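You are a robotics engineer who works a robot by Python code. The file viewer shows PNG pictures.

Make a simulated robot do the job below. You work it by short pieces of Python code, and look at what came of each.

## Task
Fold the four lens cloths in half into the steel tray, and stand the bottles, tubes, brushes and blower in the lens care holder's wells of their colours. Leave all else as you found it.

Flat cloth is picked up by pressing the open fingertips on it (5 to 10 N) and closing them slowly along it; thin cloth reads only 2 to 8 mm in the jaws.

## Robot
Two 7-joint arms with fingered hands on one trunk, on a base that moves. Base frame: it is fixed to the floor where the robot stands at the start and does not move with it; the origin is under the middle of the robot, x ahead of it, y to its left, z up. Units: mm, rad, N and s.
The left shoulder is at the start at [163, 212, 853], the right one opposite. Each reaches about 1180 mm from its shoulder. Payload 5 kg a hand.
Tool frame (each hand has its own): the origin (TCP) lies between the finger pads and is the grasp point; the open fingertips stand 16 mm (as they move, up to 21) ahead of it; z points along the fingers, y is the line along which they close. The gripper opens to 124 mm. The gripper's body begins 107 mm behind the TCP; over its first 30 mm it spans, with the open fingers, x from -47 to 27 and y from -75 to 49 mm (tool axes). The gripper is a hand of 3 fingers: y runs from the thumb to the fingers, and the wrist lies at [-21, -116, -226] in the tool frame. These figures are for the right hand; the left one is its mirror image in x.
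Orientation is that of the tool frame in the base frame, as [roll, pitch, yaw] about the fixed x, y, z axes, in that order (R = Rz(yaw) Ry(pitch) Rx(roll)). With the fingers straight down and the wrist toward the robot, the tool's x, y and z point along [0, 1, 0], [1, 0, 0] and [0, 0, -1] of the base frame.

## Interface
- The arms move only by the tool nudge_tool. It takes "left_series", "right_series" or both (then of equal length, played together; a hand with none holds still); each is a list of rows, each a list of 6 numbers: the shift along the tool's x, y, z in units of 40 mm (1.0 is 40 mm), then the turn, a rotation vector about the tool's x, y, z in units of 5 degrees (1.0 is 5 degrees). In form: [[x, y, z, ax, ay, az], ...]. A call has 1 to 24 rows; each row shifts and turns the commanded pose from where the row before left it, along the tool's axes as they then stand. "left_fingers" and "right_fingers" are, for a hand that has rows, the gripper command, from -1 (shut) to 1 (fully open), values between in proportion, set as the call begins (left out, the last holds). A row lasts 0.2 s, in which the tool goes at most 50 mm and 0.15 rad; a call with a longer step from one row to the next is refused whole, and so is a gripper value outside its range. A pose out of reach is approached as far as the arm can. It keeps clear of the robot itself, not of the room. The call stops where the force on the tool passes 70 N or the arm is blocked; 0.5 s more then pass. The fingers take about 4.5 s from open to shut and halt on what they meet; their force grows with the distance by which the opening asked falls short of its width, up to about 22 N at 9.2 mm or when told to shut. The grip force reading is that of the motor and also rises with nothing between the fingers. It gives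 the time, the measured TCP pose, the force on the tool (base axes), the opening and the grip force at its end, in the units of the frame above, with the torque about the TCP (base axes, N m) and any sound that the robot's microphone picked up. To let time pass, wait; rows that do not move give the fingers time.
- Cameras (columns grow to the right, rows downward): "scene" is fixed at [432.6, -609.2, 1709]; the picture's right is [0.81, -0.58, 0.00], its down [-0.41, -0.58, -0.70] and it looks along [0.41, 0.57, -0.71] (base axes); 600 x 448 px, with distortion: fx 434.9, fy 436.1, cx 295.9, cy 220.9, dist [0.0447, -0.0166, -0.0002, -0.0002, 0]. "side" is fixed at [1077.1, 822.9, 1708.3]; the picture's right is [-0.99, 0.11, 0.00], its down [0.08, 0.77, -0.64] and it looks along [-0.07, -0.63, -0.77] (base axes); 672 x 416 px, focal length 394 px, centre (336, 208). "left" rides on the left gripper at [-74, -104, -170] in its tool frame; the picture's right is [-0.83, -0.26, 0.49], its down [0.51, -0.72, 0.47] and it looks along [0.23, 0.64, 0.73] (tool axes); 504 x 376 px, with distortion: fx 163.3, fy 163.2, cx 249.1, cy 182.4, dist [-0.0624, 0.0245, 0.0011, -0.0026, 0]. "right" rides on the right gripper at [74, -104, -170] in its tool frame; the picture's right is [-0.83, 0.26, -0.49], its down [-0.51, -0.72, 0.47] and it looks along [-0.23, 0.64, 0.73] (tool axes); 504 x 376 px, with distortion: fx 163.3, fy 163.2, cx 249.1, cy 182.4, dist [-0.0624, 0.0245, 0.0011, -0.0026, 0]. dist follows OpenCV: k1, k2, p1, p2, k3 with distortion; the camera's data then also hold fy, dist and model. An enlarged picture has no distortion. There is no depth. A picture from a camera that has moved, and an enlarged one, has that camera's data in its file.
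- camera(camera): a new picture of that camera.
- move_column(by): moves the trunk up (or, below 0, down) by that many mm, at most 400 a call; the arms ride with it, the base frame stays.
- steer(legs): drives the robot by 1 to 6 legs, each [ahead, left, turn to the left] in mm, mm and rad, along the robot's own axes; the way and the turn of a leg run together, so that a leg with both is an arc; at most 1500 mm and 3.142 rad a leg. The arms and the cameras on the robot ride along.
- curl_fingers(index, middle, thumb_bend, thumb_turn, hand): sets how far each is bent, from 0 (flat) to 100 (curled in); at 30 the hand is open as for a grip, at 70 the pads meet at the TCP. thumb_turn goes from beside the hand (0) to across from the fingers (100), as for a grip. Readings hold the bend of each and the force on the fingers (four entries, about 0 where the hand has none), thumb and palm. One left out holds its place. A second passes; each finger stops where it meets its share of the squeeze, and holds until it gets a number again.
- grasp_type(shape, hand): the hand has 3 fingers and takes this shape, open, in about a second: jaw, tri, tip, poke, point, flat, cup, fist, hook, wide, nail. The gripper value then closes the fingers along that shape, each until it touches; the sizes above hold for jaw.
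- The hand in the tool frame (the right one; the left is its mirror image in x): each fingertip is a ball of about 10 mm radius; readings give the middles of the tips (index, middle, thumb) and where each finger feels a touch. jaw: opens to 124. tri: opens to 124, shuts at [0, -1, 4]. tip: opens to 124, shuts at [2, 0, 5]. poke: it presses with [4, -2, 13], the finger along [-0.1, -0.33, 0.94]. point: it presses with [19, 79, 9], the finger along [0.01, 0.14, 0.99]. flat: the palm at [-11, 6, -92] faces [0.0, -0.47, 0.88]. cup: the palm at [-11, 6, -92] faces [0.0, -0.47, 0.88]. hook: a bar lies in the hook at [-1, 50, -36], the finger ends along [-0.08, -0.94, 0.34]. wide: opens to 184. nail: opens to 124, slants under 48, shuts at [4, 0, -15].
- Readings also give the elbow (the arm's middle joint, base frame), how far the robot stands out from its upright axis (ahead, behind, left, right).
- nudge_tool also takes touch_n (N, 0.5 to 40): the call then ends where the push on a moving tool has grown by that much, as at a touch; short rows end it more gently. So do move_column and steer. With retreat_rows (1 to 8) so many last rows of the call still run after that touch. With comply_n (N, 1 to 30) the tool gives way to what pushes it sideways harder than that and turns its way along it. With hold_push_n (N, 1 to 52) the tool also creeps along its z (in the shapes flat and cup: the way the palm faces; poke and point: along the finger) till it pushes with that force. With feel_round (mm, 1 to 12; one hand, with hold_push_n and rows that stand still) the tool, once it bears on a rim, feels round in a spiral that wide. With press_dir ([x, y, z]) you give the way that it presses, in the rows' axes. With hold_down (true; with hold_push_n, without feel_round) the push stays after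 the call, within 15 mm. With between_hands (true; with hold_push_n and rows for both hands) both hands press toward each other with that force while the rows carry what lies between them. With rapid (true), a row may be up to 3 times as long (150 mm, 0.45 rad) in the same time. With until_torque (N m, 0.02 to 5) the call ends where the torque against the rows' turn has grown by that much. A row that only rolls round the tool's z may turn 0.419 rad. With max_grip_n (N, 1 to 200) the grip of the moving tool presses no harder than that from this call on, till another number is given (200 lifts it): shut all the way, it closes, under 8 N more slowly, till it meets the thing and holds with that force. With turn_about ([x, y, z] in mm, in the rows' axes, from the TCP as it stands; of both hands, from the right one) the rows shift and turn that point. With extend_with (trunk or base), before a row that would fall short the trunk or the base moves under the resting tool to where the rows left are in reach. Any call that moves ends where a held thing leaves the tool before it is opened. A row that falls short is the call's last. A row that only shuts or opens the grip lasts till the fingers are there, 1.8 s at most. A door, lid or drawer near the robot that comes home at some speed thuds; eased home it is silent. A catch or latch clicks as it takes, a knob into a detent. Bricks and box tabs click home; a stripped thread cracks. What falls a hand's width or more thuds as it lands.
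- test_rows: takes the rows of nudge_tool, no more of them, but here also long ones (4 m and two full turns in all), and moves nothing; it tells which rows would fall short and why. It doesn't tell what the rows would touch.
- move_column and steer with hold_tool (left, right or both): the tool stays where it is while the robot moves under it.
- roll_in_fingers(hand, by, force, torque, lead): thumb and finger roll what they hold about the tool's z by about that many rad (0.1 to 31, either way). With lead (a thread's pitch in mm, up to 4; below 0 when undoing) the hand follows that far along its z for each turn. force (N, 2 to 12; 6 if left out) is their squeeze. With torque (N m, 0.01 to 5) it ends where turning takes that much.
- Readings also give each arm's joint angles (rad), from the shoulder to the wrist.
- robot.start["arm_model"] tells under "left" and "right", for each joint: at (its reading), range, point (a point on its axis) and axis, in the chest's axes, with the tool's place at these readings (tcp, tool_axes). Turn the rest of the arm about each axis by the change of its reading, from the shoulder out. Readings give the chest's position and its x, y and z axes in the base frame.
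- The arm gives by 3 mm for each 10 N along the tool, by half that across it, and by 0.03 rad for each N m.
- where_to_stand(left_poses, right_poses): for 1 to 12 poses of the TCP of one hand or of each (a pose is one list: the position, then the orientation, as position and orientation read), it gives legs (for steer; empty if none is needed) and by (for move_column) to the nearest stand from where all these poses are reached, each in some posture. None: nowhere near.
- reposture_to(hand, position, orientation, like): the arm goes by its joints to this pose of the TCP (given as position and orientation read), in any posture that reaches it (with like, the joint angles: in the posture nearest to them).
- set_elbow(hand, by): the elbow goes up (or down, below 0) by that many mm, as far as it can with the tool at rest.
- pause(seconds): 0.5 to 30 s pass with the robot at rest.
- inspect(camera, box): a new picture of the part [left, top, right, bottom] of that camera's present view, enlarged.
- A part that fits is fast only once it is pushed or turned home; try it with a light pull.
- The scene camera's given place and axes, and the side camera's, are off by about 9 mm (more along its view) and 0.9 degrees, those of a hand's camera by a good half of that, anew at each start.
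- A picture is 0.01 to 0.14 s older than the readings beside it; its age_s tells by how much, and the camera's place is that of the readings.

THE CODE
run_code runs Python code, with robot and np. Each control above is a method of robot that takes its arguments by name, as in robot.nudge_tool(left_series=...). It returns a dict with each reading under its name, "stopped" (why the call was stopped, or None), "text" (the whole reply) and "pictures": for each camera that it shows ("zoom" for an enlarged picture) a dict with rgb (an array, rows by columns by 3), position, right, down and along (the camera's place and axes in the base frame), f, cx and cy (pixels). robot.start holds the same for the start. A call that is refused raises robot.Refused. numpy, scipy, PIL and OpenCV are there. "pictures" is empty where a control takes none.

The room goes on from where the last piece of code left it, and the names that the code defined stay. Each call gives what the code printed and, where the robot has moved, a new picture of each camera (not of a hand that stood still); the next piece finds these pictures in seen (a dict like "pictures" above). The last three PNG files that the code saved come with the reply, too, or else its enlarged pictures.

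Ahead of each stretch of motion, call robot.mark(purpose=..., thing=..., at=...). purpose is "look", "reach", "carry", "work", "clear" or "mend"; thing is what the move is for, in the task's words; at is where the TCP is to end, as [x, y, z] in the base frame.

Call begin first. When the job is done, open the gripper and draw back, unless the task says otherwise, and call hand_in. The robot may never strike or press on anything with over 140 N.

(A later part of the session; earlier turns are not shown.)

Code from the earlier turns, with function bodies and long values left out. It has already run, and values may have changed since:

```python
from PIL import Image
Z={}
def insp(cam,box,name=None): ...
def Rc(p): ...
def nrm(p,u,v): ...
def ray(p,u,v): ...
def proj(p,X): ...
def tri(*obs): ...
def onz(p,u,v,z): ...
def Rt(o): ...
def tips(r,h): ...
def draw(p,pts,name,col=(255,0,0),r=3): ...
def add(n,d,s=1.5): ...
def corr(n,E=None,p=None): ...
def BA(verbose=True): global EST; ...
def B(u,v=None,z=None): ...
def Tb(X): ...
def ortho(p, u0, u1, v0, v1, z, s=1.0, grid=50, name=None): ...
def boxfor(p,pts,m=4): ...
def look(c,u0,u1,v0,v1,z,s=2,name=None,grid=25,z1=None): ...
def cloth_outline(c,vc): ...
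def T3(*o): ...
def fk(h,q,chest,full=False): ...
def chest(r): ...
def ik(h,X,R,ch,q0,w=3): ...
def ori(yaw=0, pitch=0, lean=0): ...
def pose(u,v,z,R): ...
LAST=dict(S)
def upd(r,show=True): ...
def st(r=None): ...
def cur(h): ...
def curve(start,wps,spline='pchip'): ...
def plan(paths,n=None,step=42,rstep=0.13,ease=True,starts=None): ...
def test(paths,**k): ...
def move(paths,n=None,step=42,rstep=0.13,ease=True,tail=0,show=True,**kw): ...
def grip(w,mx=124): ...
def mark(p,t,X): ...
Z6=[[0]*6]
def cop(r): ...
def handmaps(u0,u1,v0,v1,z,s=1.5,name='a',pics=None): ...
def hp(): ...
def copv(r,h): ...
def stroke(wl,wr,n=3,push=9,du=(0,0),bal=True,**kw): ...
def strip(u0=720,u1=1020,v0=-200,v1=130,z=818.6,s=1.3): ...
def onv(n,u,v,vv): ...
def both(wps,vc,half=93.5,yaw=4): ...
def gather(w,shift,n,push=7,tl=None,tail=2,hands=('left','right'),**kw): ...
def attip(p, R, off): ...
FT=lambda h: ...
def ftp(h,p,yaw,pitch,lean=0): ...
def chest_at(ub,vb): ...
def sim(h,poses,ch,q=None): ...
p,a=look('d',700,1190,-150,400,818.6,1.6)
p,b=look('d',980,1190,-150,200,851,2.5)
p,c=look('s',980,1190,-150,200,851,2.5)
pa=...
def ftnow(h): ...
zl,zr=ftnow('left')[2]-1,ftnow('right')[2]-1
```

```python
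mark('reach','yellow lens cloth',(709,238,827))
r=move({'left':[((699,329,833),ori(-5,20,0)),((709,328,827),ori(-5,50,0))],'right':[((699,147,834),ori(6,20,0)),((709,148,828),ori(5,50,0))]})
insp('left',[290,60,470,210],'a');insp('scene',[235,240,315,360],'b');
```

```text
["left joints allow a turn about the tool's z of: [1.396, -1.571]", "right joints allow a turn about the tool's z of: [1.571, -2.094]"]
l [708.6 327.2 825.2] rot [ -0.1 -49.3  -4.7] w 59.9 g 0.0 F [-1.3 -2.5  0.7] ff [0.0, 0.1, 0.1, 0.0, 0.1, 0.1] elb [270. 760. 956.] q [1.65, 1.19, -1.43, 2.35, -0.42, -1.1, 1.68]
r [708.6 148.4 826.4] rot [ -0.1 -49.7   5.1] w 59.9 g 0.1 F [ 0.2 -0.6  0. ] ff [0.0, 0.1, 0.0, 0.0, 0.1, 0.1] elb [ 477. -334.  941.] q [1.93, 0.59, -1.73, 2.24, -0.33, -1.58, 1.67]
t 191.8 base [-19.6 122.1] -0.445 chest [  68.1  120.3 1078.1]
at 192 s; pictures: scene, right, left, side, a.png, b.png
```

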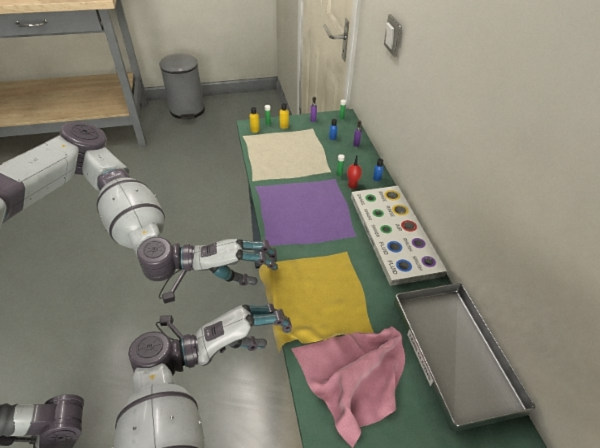

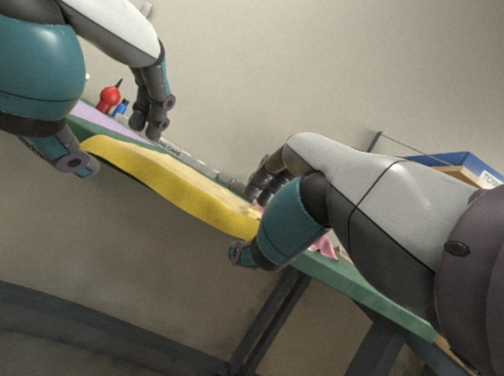

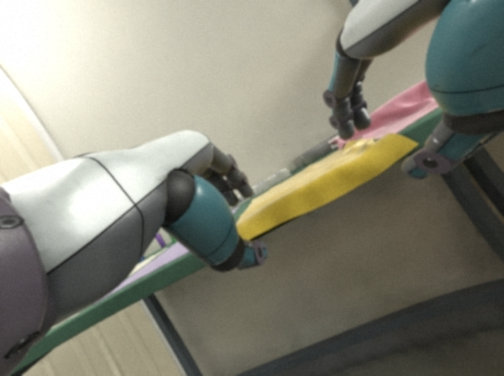

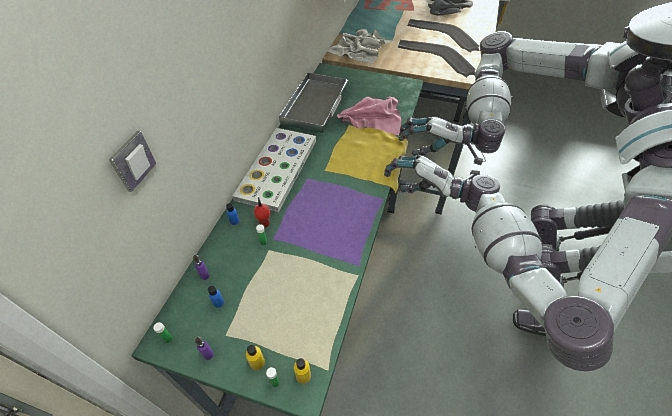

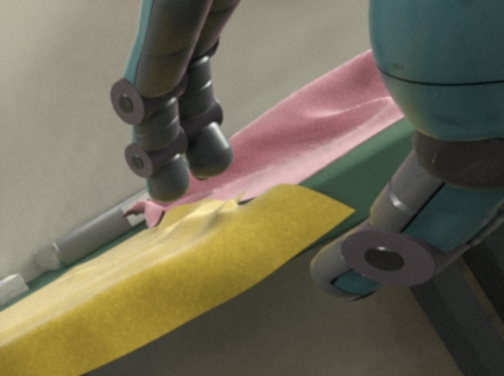

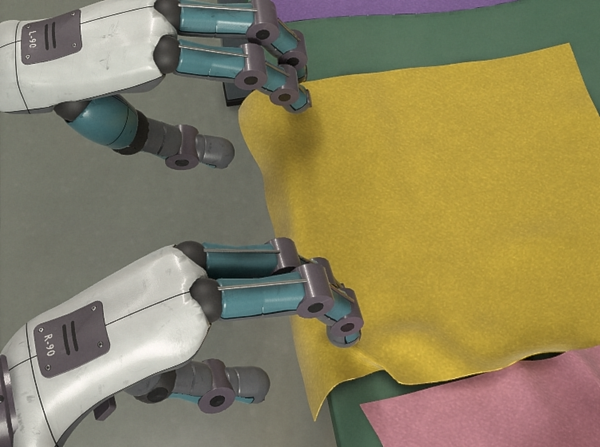

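```python
Z['l11']=insp('left',[290,60,470,210]);Z['s11']=insp('scene',[235,240,315,360]);insp('right',[50,110,170,200],'r11');insp('side',[370,160,430,205],'d11')
print('R corner',T3(('l11',353,208),('s11',317,422)));print(Tb(tips(LAST,'left')),Tb(tips(LAST,'right')))
```

```text
R corner (array([717.2, 106.8, 798.1]), [1.3, 1.3])
[[737.2 315.6 851.5]
 [738.6 341.5 851.2]
 [685.5 329.  791.2]] [[735.5 159.6 853.9]
 [739.6 135.5 854. ]
 [684.4 146.5 792.7]]
at 192 s; pictures: r11.png, d11.png
```

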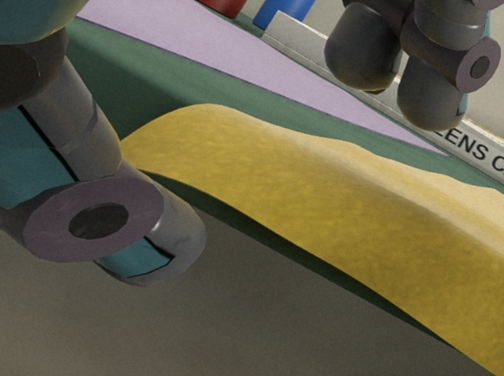

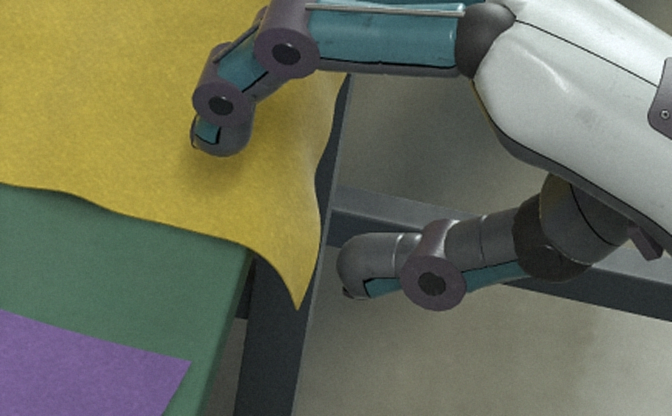

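```python
def thp(h,p,yaw,pitch,w=60):
    R=ori(yaw,pitch,0);return (attip(p,R,(0,-(w/2+10.5),3)),R)
def scoop(vl,vr,pts,ul=0,ur=3):
    return {'left':[thp('left',(u+ul,vl,z),-5,p) for u,z,p in pts],'right':[thp('right',(u+ur,vr,z),5,p) for u,z,p in pts]}
pa=scoop(329,147,[(692,775,58),(716,775,60),(706,789,60),(700,801,60),(703,813,60)])
test(pa,step=12)
r=move(pa,step=11)
print(Tb(tips(LAST,'left')),Tb(tips(LAST,'right')))
insp('left',[310,70,470,200],'a');insp('side',[370,160,430,205],'b');insp('right',[40,90,180,200],'c');
```

```text
9 rows: every row is in reach
left fingertips at the last pose, as now bent (base frame): [[808.0, -21.0, 881.0], [820.0, 1.0, 881.0], [777.0, 7.0, 812.0]]
right fingertips at the last pose, as now bent (base frame): [[744.0, -166.0, 881.0], [737.0, -190.0, 881.0], [704.0, -161.0, 811.0]]
["left joints allow a turn about the tool's z of: [1.571, -1.92]", "right joints allow a turn about the tool's z of: [2.269, -2.094]"]
l [720.4 328.  849.9] rot [  0.2 -60.1  -5.1] w 59.9 g 0.0 F [-2.1 -2.9  0.6] ff [0.0, 0.0, 0.0, 0.1, 0.0, 0.0] elb [269. 758. 943.] q [1.6, 1.17, -1.42, 2.31, -0.68, -1.11, 1.8]
r [723.6 148.2 848.7] rot [  0.2 -59.9   4.7] w 59.9 g 0.1 F [ 0.4 -0.5 -0.6] ff [0.0, 0.0, 0.0, 0.0, 0.0, 0.1] elb [ 477. -332.  936.] q [1.92, 0.59, -1.77, 2.2, -0.54, -1.58, 1.71]
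t 194.3 base [-19.6 122.1] -0.445 chest [  68.2  120.2 1078. ]
[[743.6 316.7 881.2]
 [745.1 342.6 880.8]
 [704.1 329.4 812.1]] [[745.2 158.9 880.7]
 [749.3 134.7 881.1]
 [705.7 147.1 811.2]]
at 194 s; pictures: scene, right, left, side, a.png, b.png, c.png
```

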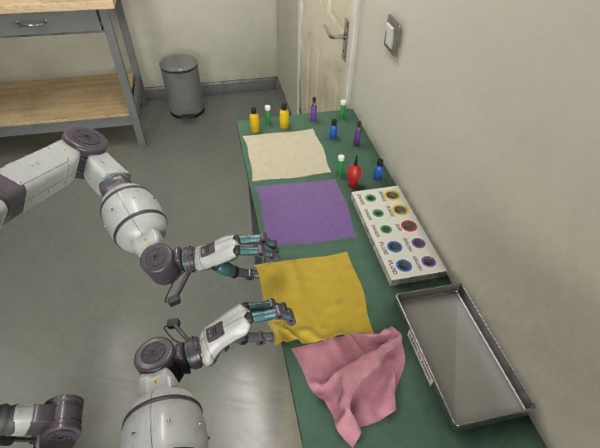

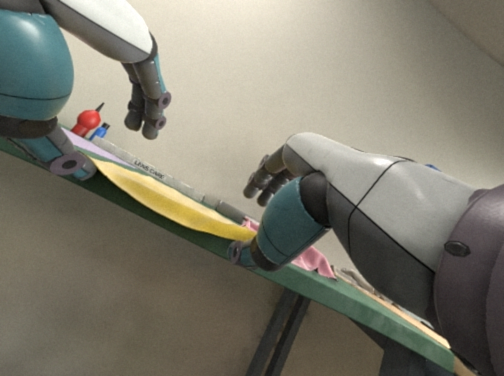

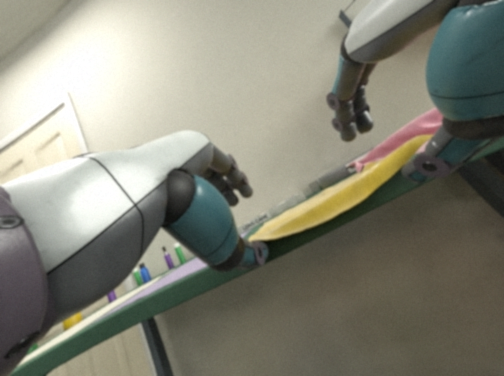

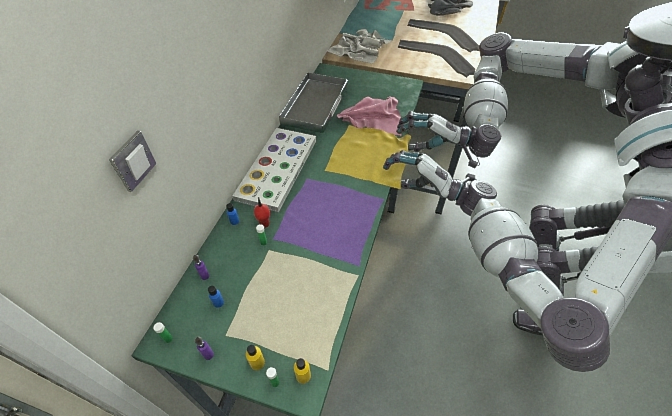

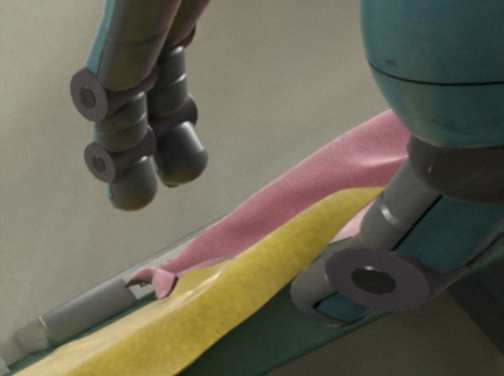

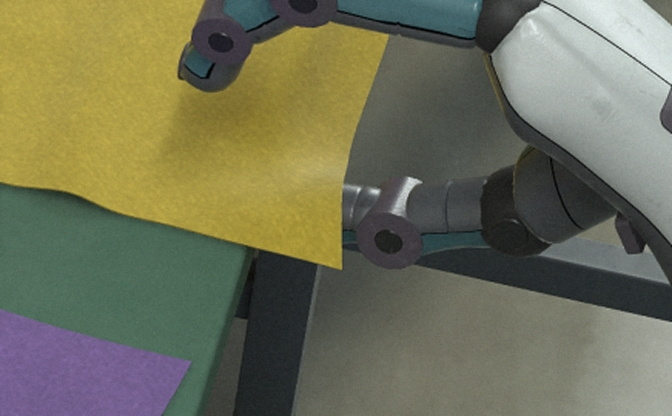

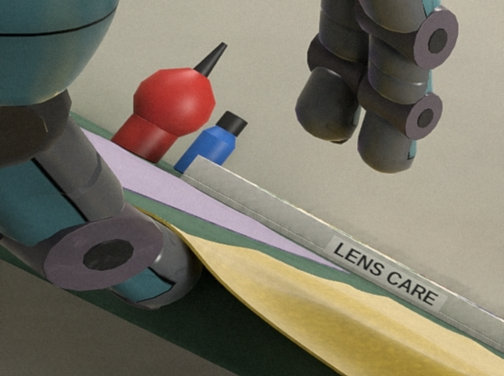

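```python
rows=[[0,-3.4/40,0,0,0,0]]*7+Z6*5
r=upd(robot.nudge_tool(left_series=rows,right_series=rows,left_fingers=-1,right_fingers=-1))
print(r['left_fingertips'],r['right_fingertips'])
mark('carry','yellow lens cloth',(1020,23,1090))
r=move({'left':[((716,328,870),ori(-5,52,0))],'right':[((718,148,870),ori(5,52,0))]},n=4)
insp('left',[310,70,470,200],'a');insp('side',[360,150,430,205],'b');
```

```text
["left joints allow a turn about the tool's z of: [1.571, -1.92]", "right joints allow a turn about the tool's z of: [2.443, -2.269]"]
l [708.9 328.5 829.1] rot [  0.2 -60.1  -5.1] w 0.0 g 22.0 F [-0.9 -3.5  2.7] ff [0.1, 0.0, 0.0, 0.1, 0.1, 0.0] elb [266. 758. 938.] q [1.58, 1.18, -1.46, 2.31, -0.74, -1.13, 1.83]
r [711.6 147.4 828.8] rot [  0.2 -59.9   4.9] w 0.0 g 22.1 F [0.7 0.1 0. ] ff [0.0, 0.0, 0.1, 0.1, 0.0, 0.1] elb [ 474. -331.  925.] q [1.9, 0.59, -1.79, 2.2, -0.58, -1.6, 1.72]
t 197.2 base [-19.6 122.1] -0.445 chest [  68.2  120.3 1077.4]
[[-10.2, 2.6, 5.5], [16.8, 3.3, 4.5], [0.6, -10.0, 4.2]] [[11.4, 0.9, 4.2], [-15.3, 1.2, 4.2], [-1.0, -12.7, 4.4]]
["left joints allow a turn about the tool's z of: [1.396, -1.222]", "right joints allow a turn about the tool's z of: [1.571, -1.92]"]
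l [715.  328.1 869.7] rot [  0.2 -51.7  -5.2] w 0.0 g 21.9 F [-1.7 -3.7  0.2] ff [0.0, 0.0, 0.1, 0.1, 0.1, 0.0] elb [271. 764. 970.] q [1.71, 1.2, -1.41, 2.38, -0.38, -1.09, 1.66]
r [717.6 147.7 868.9] rot [  0.2 -52.    4.7] w 0.0 g 21.8 F [ 0.6  0.8 -0.2] ff [0.0, 0.1, 0.0, 0.0, 0.0, 0.1] elb [ 483. -336.  960.] q [1.98, 0.6, -1.7, 2.26, -0.3, -1.58, 1.65]
t 198.8 base [-19.6 122.1] -0.445 chest [  68.3  120.3 1077.3]
at 199 s; pictures: scene, right, left, side, a.png, b.png
```

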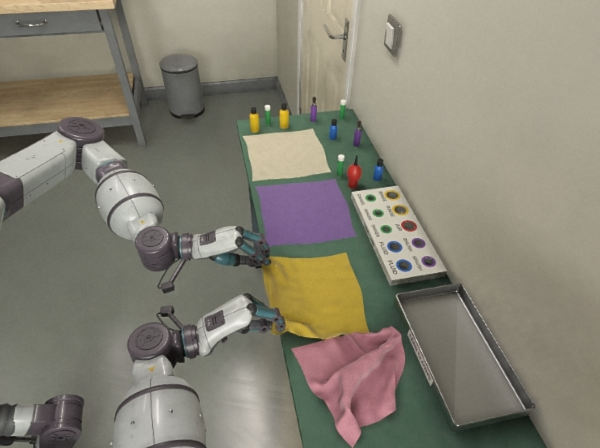

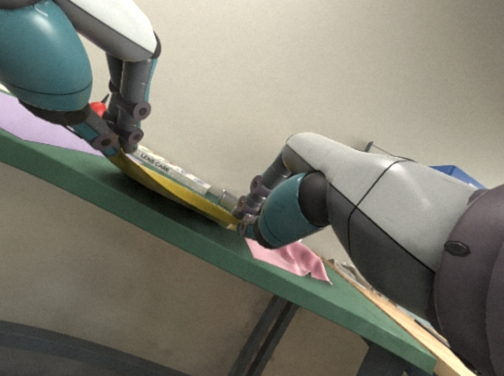

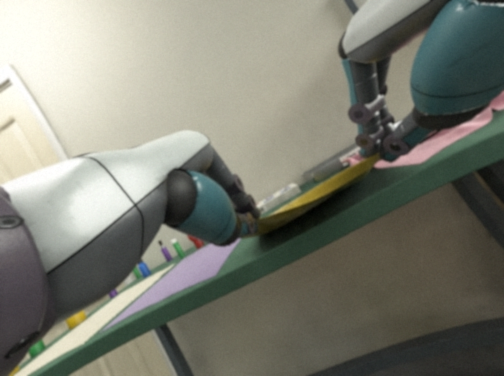

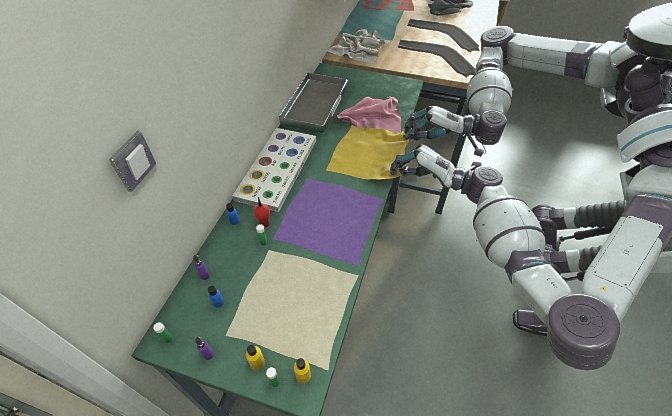

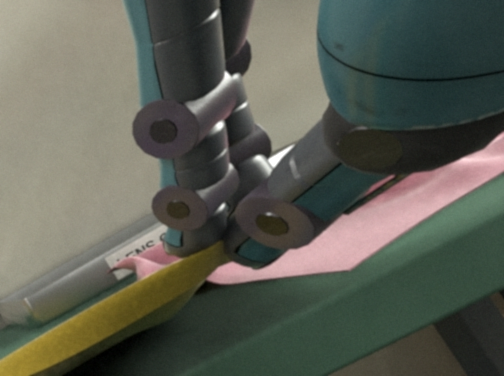

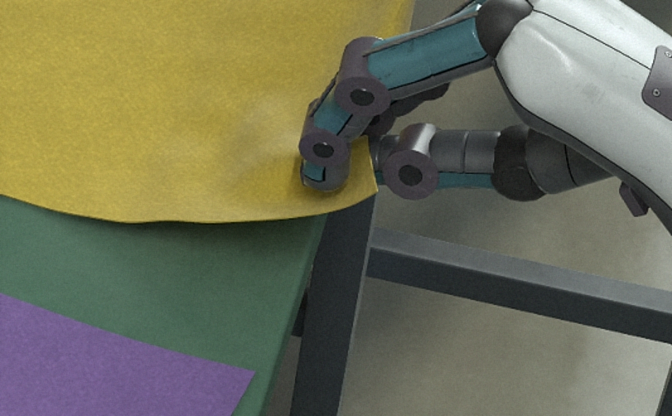

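```python
def both(wps,half=90.2,yaw=5):
    # wps: (u,v,z,pitch)
    return {h:[((w[0],w[1]+s*half,w[2]),ori(-s*yaw,w[3],0)) for w in wps] for h,s in(('left',1),('right',-1))}
pa=both([(775,238,985,42),(885,225,1090,32),(960,110,1112,28),(1020,25,1108,25)])
r=move(pa,step=34)
insp('scene',[330,200,520,448],'s12');insp('side',[270,20,420,150],'d12');insp('right',[60,100,300,330],'r12')
```

```text
["left joints allow a turn about the tool's z of: [1.571, -1.571]", "right joints allow a turn about the tool's z of: [1.571, -1.571]"]
l [1019.4  115.1 1108.8] rot [ -0.1 -25.2  -5.3] w 0.0 g 22.0 F [-0.7 -1.4  0.1] ff [0.1, 0.0, 0.0, 0.1, 0.0, 0.0] elb [ 541.  471. 1130.] q [2.34, 0.38, -1.33, 1.28, 0.79, -1.13, 0.9]
r [1020.2  -64.7 1109.4] rot [ -0.1 -25.2   5.3] w 0.0 g 22.2 F [0.  0.  0.4] ff [0.0, 0.0, 0.0, 0.0, 0.1, 0.0] elb [ 482. -350. 1122.] q [2.34, 0.63, -1.33, 1.34, 0.94, -1.01, 0.71]
t 203.1 base [-19.6 122.2] -0.445 chest [  68.4  120.5 1077.2]
at 205 s; pictures: scene, right, left, side, s12.png, d12.png, r12.png
```

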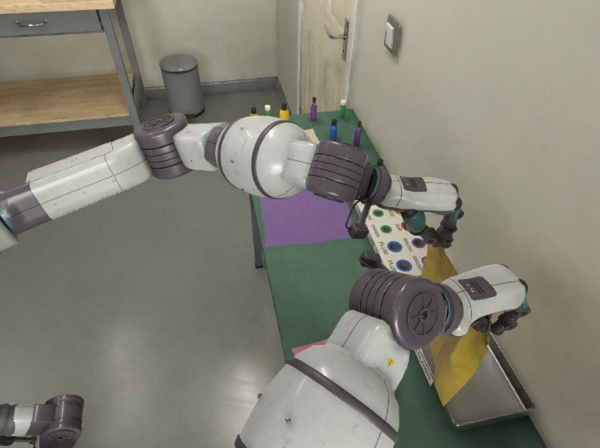

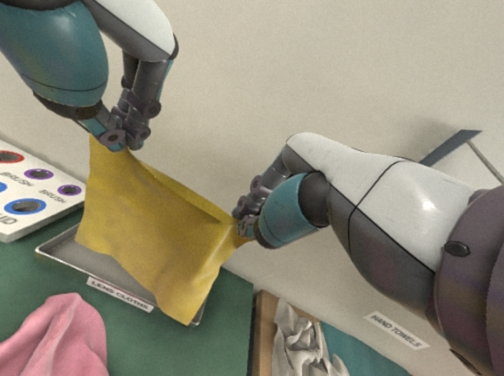

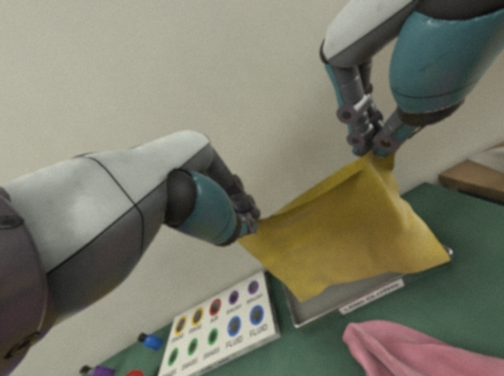

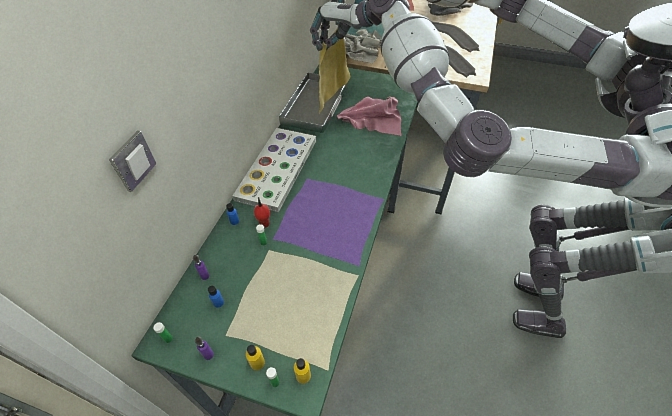

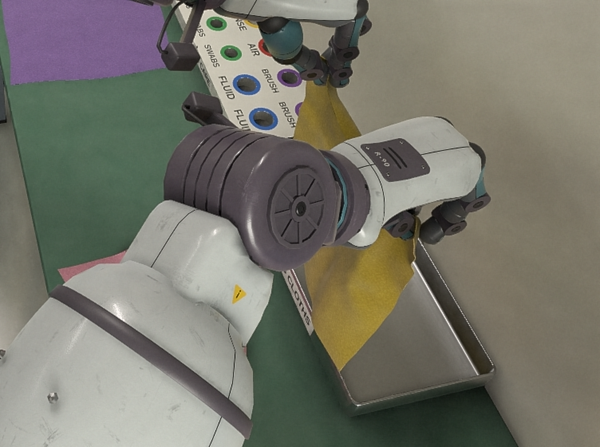

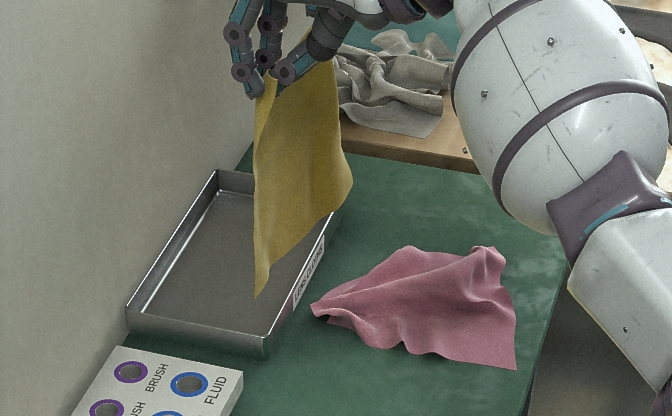

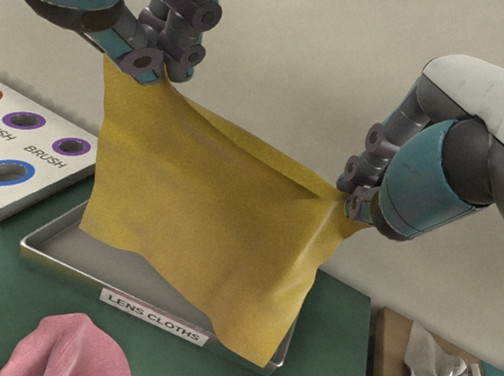

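```python
Z['l12']=insp('left',[235,140,475,340]);Image.fromarray(Z['l12']['rgb']).save('a.png')
print('BL',T3(('d12',255,298),('r12',80,226)),'BR',T3(('s12',340,371),('r12',263,367)))
print('tray NL',Tb(onz(corr('r12'),21,243,851)),'NR',Tb(onz(corr('r12'),280,366,851)))
print(Tb(tips(LAST,'left')),Tb(tips(LAST,'right')))
handmaps(950,1200,-160,220,851,1.8,'c',hp())
```

```text
BL (array([1029.7,  141.9,  875. ]), [2.8, 2.8]) BR (array([994. , -99.3, 875. ]), [7.4, 7.4])
tray NL [1003.1  170.6  851. ] NR [1002.9 -123.4  851. ]
[[1022.8  106.4 1105.5]
 [1024.4  130.9 1105. ]
 [1013.6  118.  1101.3]] [[1021.3  -52.5 1106.2]
 [1024.9  -79.1 1105. ]
 [1012.2  -66.2 1101.1]]
at 205 s; pictures: a.png, c.png
```

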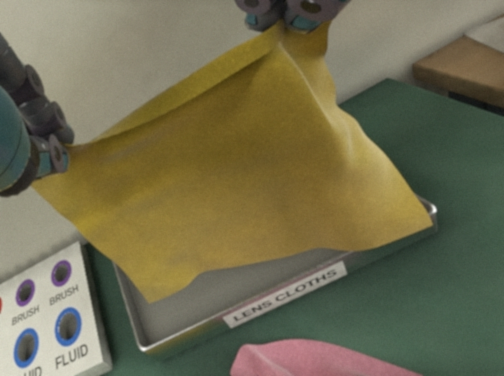

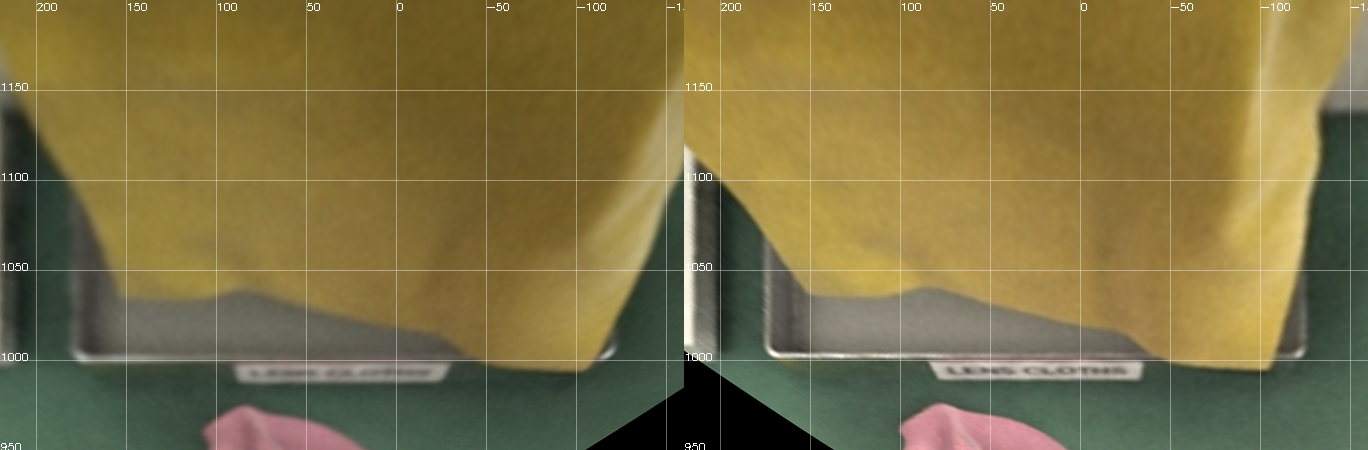

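```python
def two(wps,half=92.3,yaw=5,vc=24):
    # wps: (uL,uR,z,pitch)
    return {h:[((w[i],vc+s*half,w[2]),ori(-s*yaw,w[3],0)) for w in wps] for i,(h,s) in enumerate((('left',1),('right',-1)))}
mark('work','yellow lens cloth',(1042,24,868))
r=move(two([(1020,1048,1098,25),(1019,1048,1066,25)]),step=10,show=False)
handmaps(950,1200,-160,220,831,1.8,'c',hp());insp('side',[270,40,390,150],'a');
```

```text
at 208 s; pictures: scene, right, left, side, c.png, a.png
```

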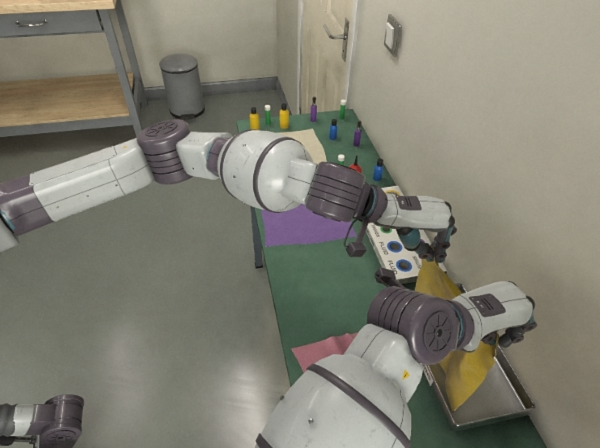

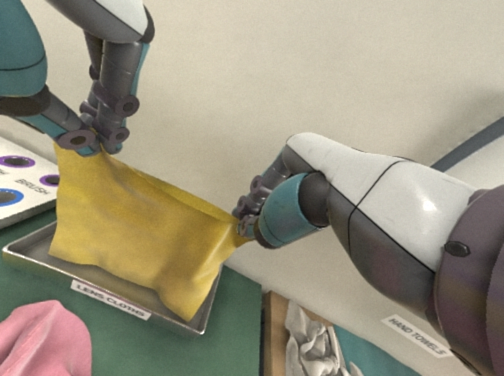

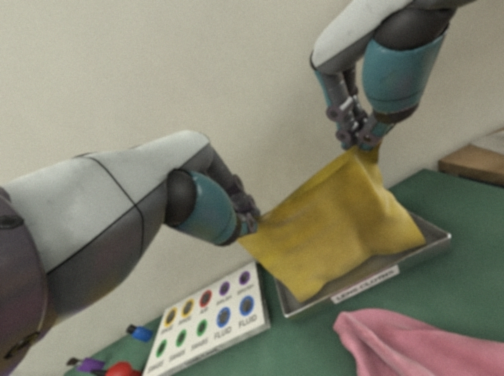

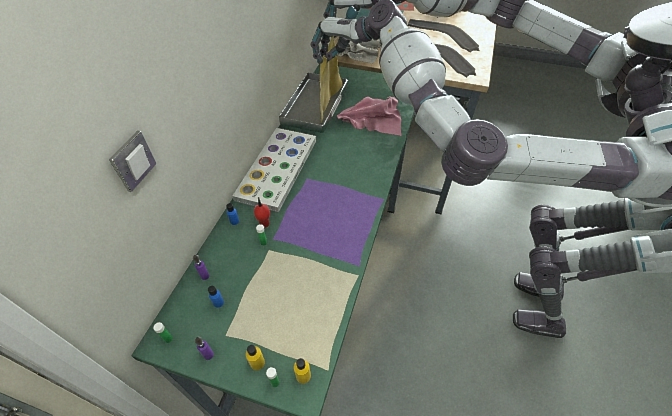

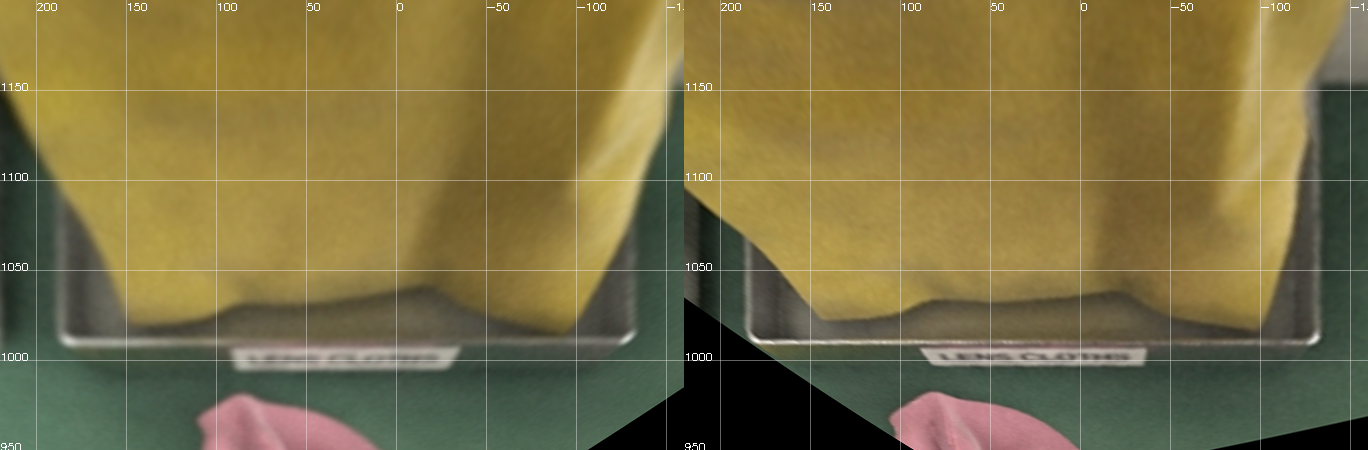

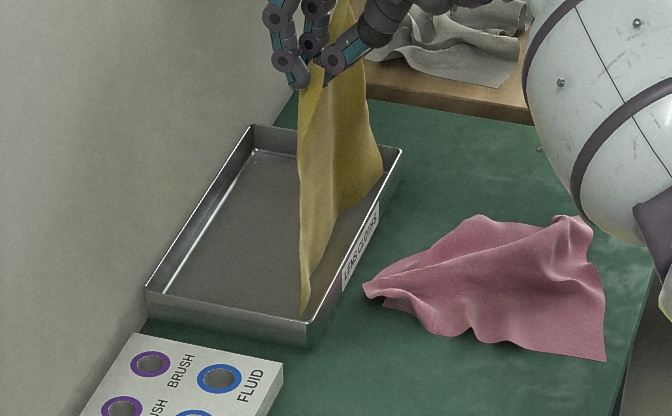

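```python
r=move(two([(1023,1048,1054,25),(1055,1070,1040,25),(1090,1098,1003,27),(1121,1122,957,28)]),step=17)
handmaps(950,1200,-160,220,822,1.8,'c',hp());insp('side',[270,40,390,150],'a');insp('scene',[380,270,550,440],'b');
```

```text
["left joints allow a turn about the tool's z of: [1.047, -1.222]", "right joints allow a turn about the tool's z of: [1.571, -1.047]"]
l [1120.8  116.2  956.4] rot [  0.  -27.8  -4.7] w 0.0 g 21.9 F [-0.7 -4.2  0.5] ff [0.0, 0.0, 0.0, 0.0, 0.0, 0.0] elb [ 559.  413. 1055.] q [2.18, 0.25, -1.4, 0.96, 0.64, -0.82, 0.92]
r [1121.7  -69.1  956.8] rot [ -0.2 -27.7   5.1] w 0.0 g 22.3 F [0.1 2.8 0.2] ff [0.0, 0.0, 0.0, 0.0, 0.0, 0.0] elb [ 517. -292. 1049.] q [2.16, 0.5, -1.36, 1.03, 0.82, -0.71, 0.68]
t 210.2 base [-19.6 122.1] -0.445 chest [  68.1  120.2 1077.9]
at 210 s; pictures: scene, right, left, side, c.png, a.png, b.png
```

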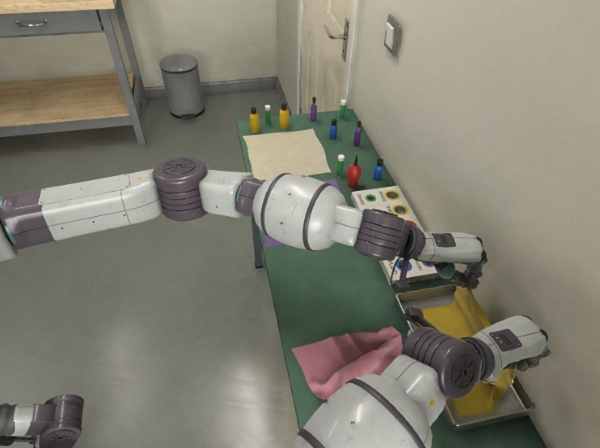

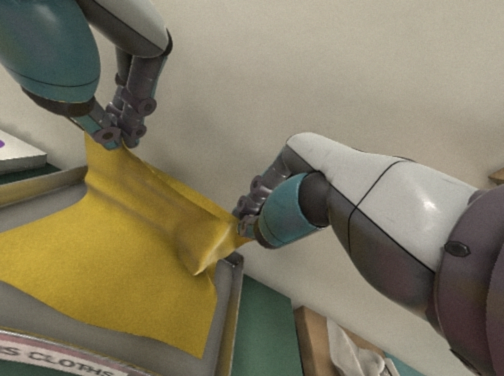

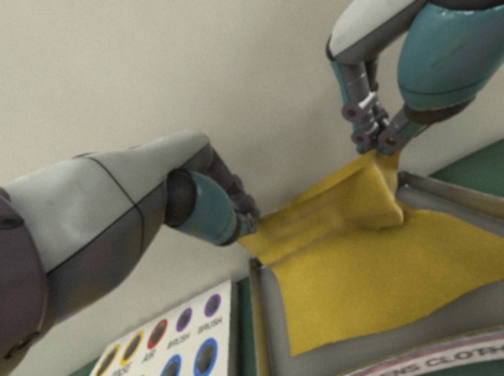

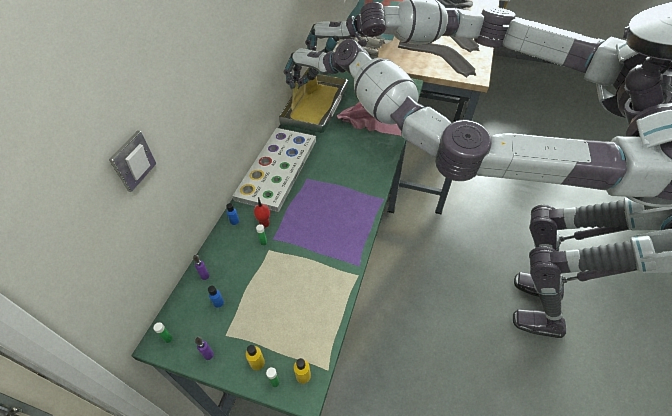

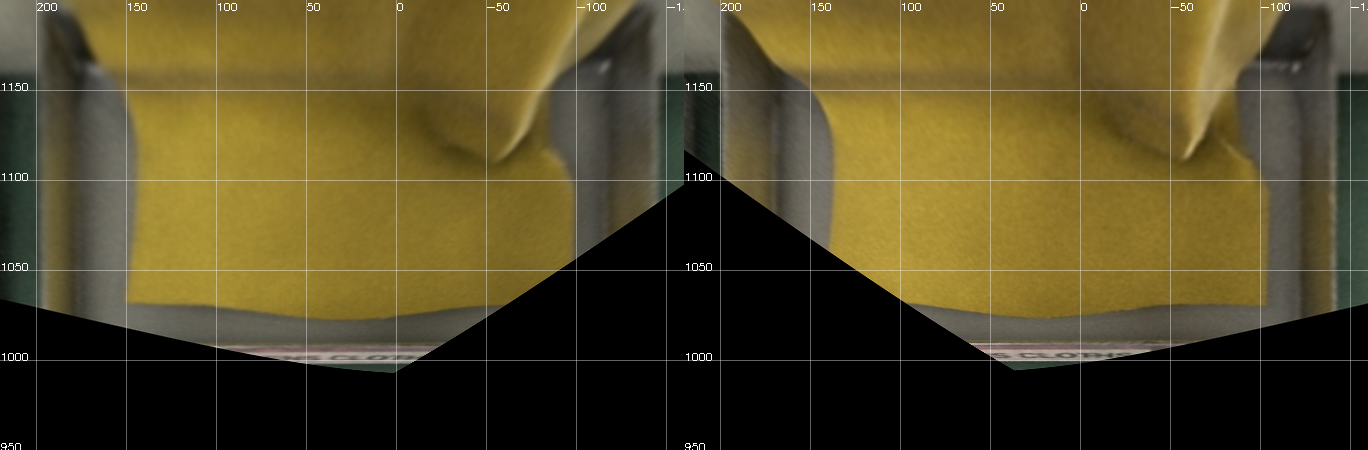

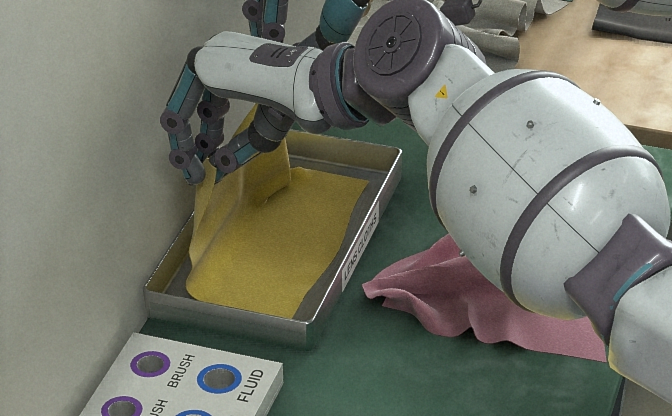

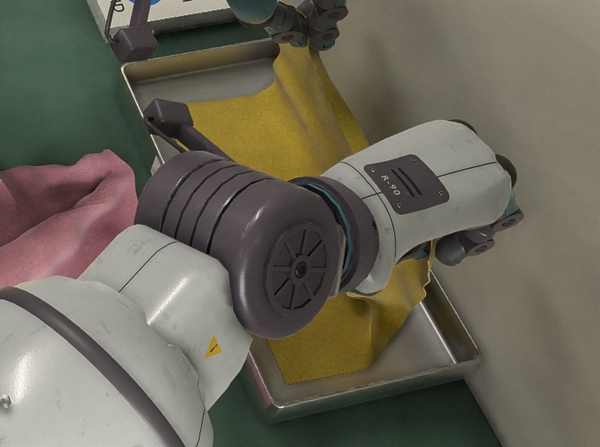

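```python
r=move(two([(1104,1102,934,27),(1076,1073,902,26),(1048,1047,872,25)],half=91),step=14)
handmaps(950,1200,-160,220,826,1.8,'c',hp());insp('side',[270,60,370,150],'a');insp('scene',[380,270,550,440],'b');
```

```text
["left joints allow a turn about the tool's z of: [0.698, -1.745]", "right joints allow a turn about the tool's z of: [2.269, -0.524]"]
l [1049.3  116.1  871.9] rot [  0.2 -25.4  -5.2] w 0.0 g 21.8 F [-0.8 -3.1  0.5] ff [0.0, 0.1, 0.0, 0.1, 0.0, 0.1] elb [ 542.  472. 1011.] q [2.09, 0.38, -1.44, 1.26, 0.52, -0.92, 1.09]
r [1047.3  -67.5  872.2] rot [  0.  -25.4   4.7] w 0.0 g 22.2 F [-0.1  1.4  0.1] ff [0.1, 0.0, 0.1, 0.0, 0.1, 0.0] elb [ 481. -352. 1007.] q [2.06, 0.64, -1.38, 1.34, 0.65, -0.78, 0.91]
t 212.7 base [-19.6 122.1] -0.445 chest [  68.4  120.1 1077.5]
at 213 s; pictures: scene, right, left, side, c.png, a.png, b.png
```

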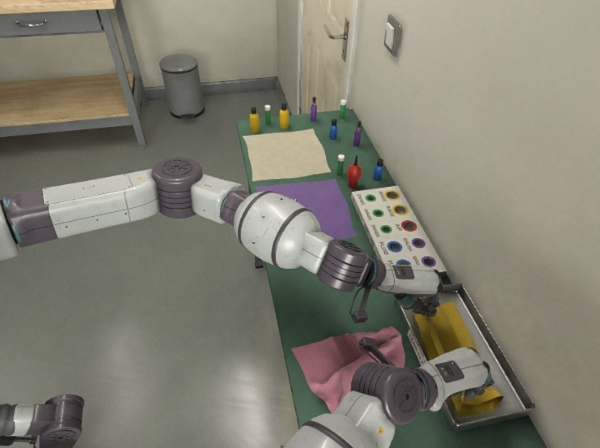

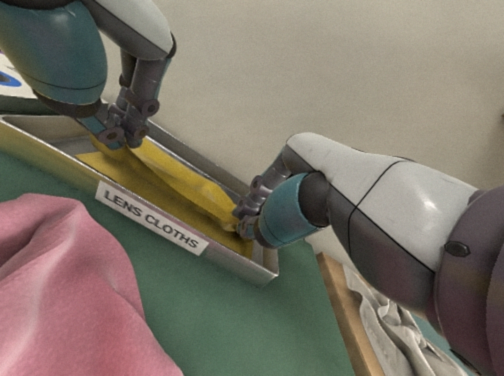

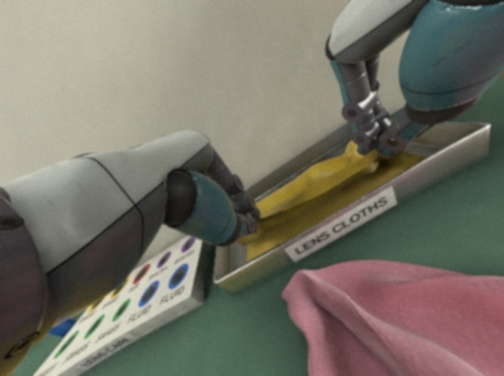

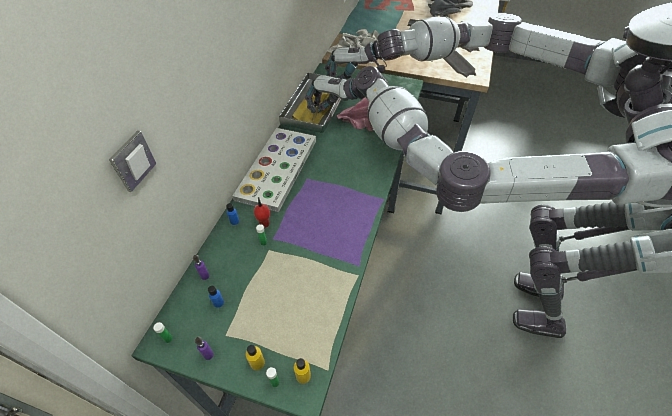

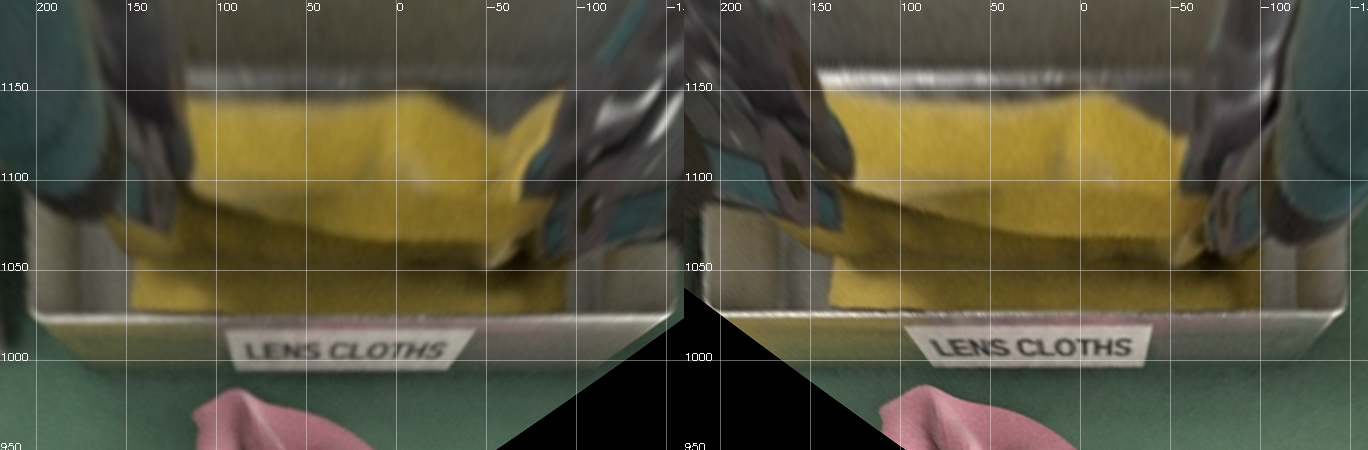

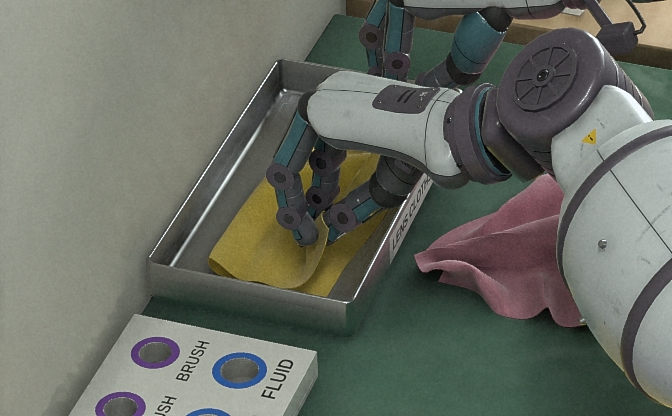

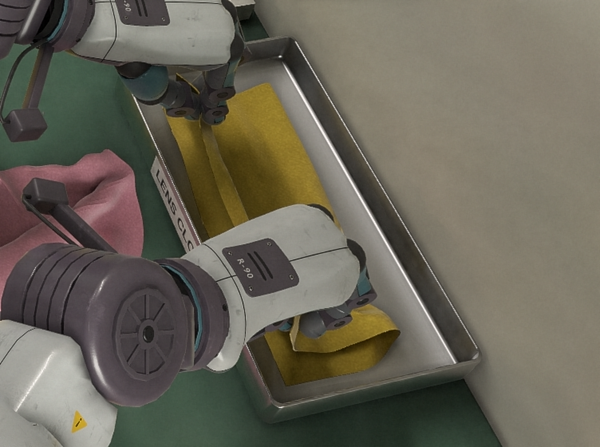

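```python
r=move(two([(1085,1085,925,30),(1120,1122,950,33),(1137,1139,947,35)],half=91),step=16,show=False)
insp('side',[270,60,370,150],'c')
r=move(two([(1126,1128,930,33),(1088,1088,902,28),(1050,1049,874,25)],half=91),step=14)
insp('side',[270,60,370,150],'a');insp('scene',[380,270,550,440],'b');
```

```text
["left joints allow a turn about the tool's z of: [0.698, -1.745]", "right joints allow a turn about the tool's z of: [2.094, -0.524]"]
l [1050.4  113.9  873.4] rot [  0.2 -25.3  -4.9] w 0.0 g 22.4 F [-0.6 -1.5  0.3] ff [0.0, 0.0, 0.0, 0.1, 0.0, 0.0] elb [ 543.  468. 1010.] q [2.08, 0.37, -1.42, 1.25, 0.52, -0.94, 1.09]
r [1048.7  -67.   874.4] rot [  0.  -24.9   4.7] w 0.0 g 22.2 F [0.5 0.2 0.1] ff [0.1, 0.0, 0.0, 0.0, 0.1, 0.0] elb [ 482. -350. 1009.] q [2.06, 0.63, -1.38, 1.33, 0.67, -0.79, 0.89]
t 218.1 base [-19.6 122.1] -0.445 chest [  68.1  120.3 1078.1]
at 218 s; pictures: scene, side, c.png, a.png, b.png
```

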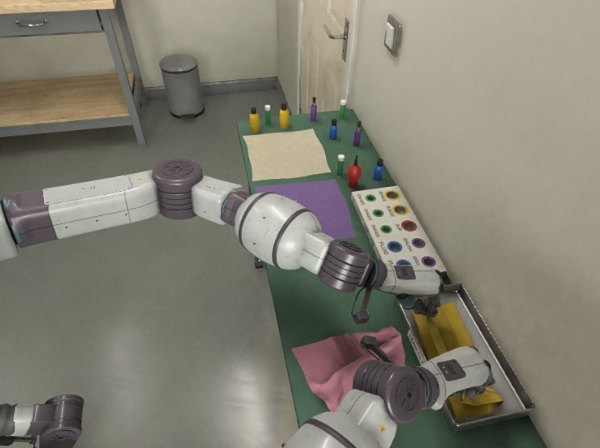

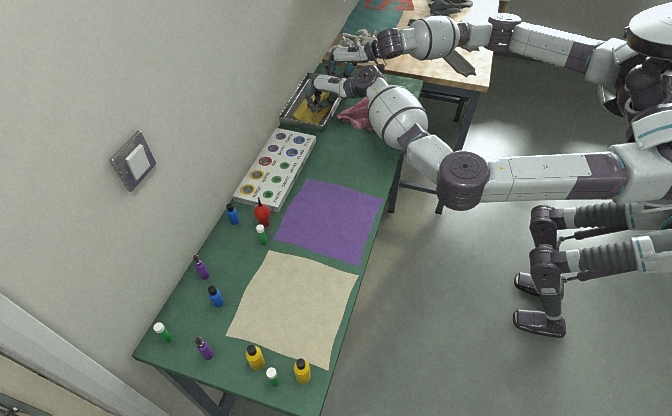

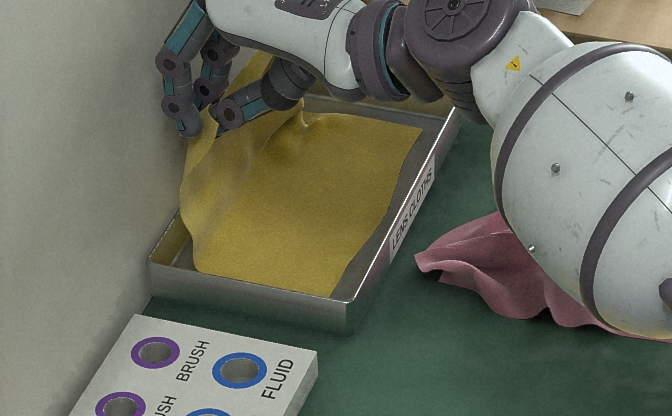

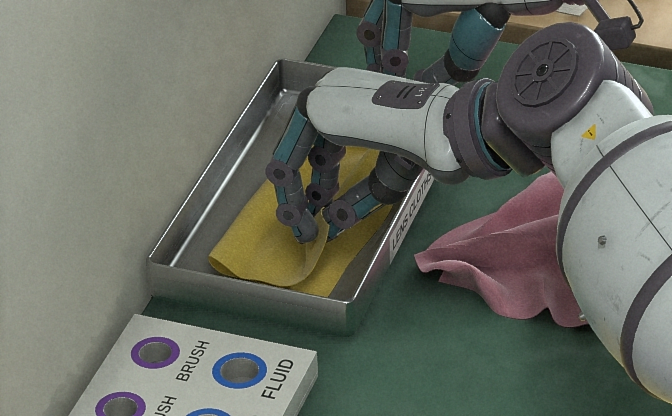

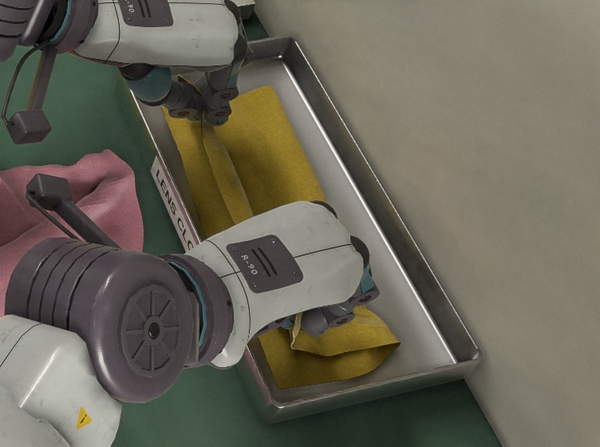

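```python
r=move(two([(1090,1090,915,29),(1134,1136,946,33),(1133,1135,932,33),(1102,1102,896,28),(1078,1078,871,22),(1057,1057,851,17)],half=91),step=16)
insp('side',[270,60,370,150],'a');insp('scene',[380,270,550,440],'b');handmaps(950,1200,-160,220,826,1.8,'c',hp())
```

```text
["left joints allow a turn about the tool's z of: [1.396, -1.396]", "right joints allow a turn about the tool's z of: [1.571, -1.222]"]
l [1056.1  115.6  851.2] rot [ -0.  -17.2  -5. ] w 0.0 g 22.2 F [-0.5 -2.   0.3] ff [0.0, 0.0, 0.0, 0.0, 0.0, 0.1] elb [ 550.  445. 1018.] q [2.1, 0.32, -1.43, 1.13, 0.71, -0.95, 0.94]
r [1057.4  -67.3  850.2] rot [  0.3 -17.1   4.9] w 0.0 g 22.0 F [0.  0.7 0. ] ff [0.0, 0.0, 0.0, 0.0, 0.0, 0.0] elb [ 499. -325. 1018.] q [2.09, 0.57, -1.42, 1.19, 0.87, -0.82, 0.74]
t 222.0 base [-19.6 122.1] -0.445 chest [  68.3  120.2 1077.9]
at 222 s; pictures: scene, right, left, side, a.png, b.png, c.png
```

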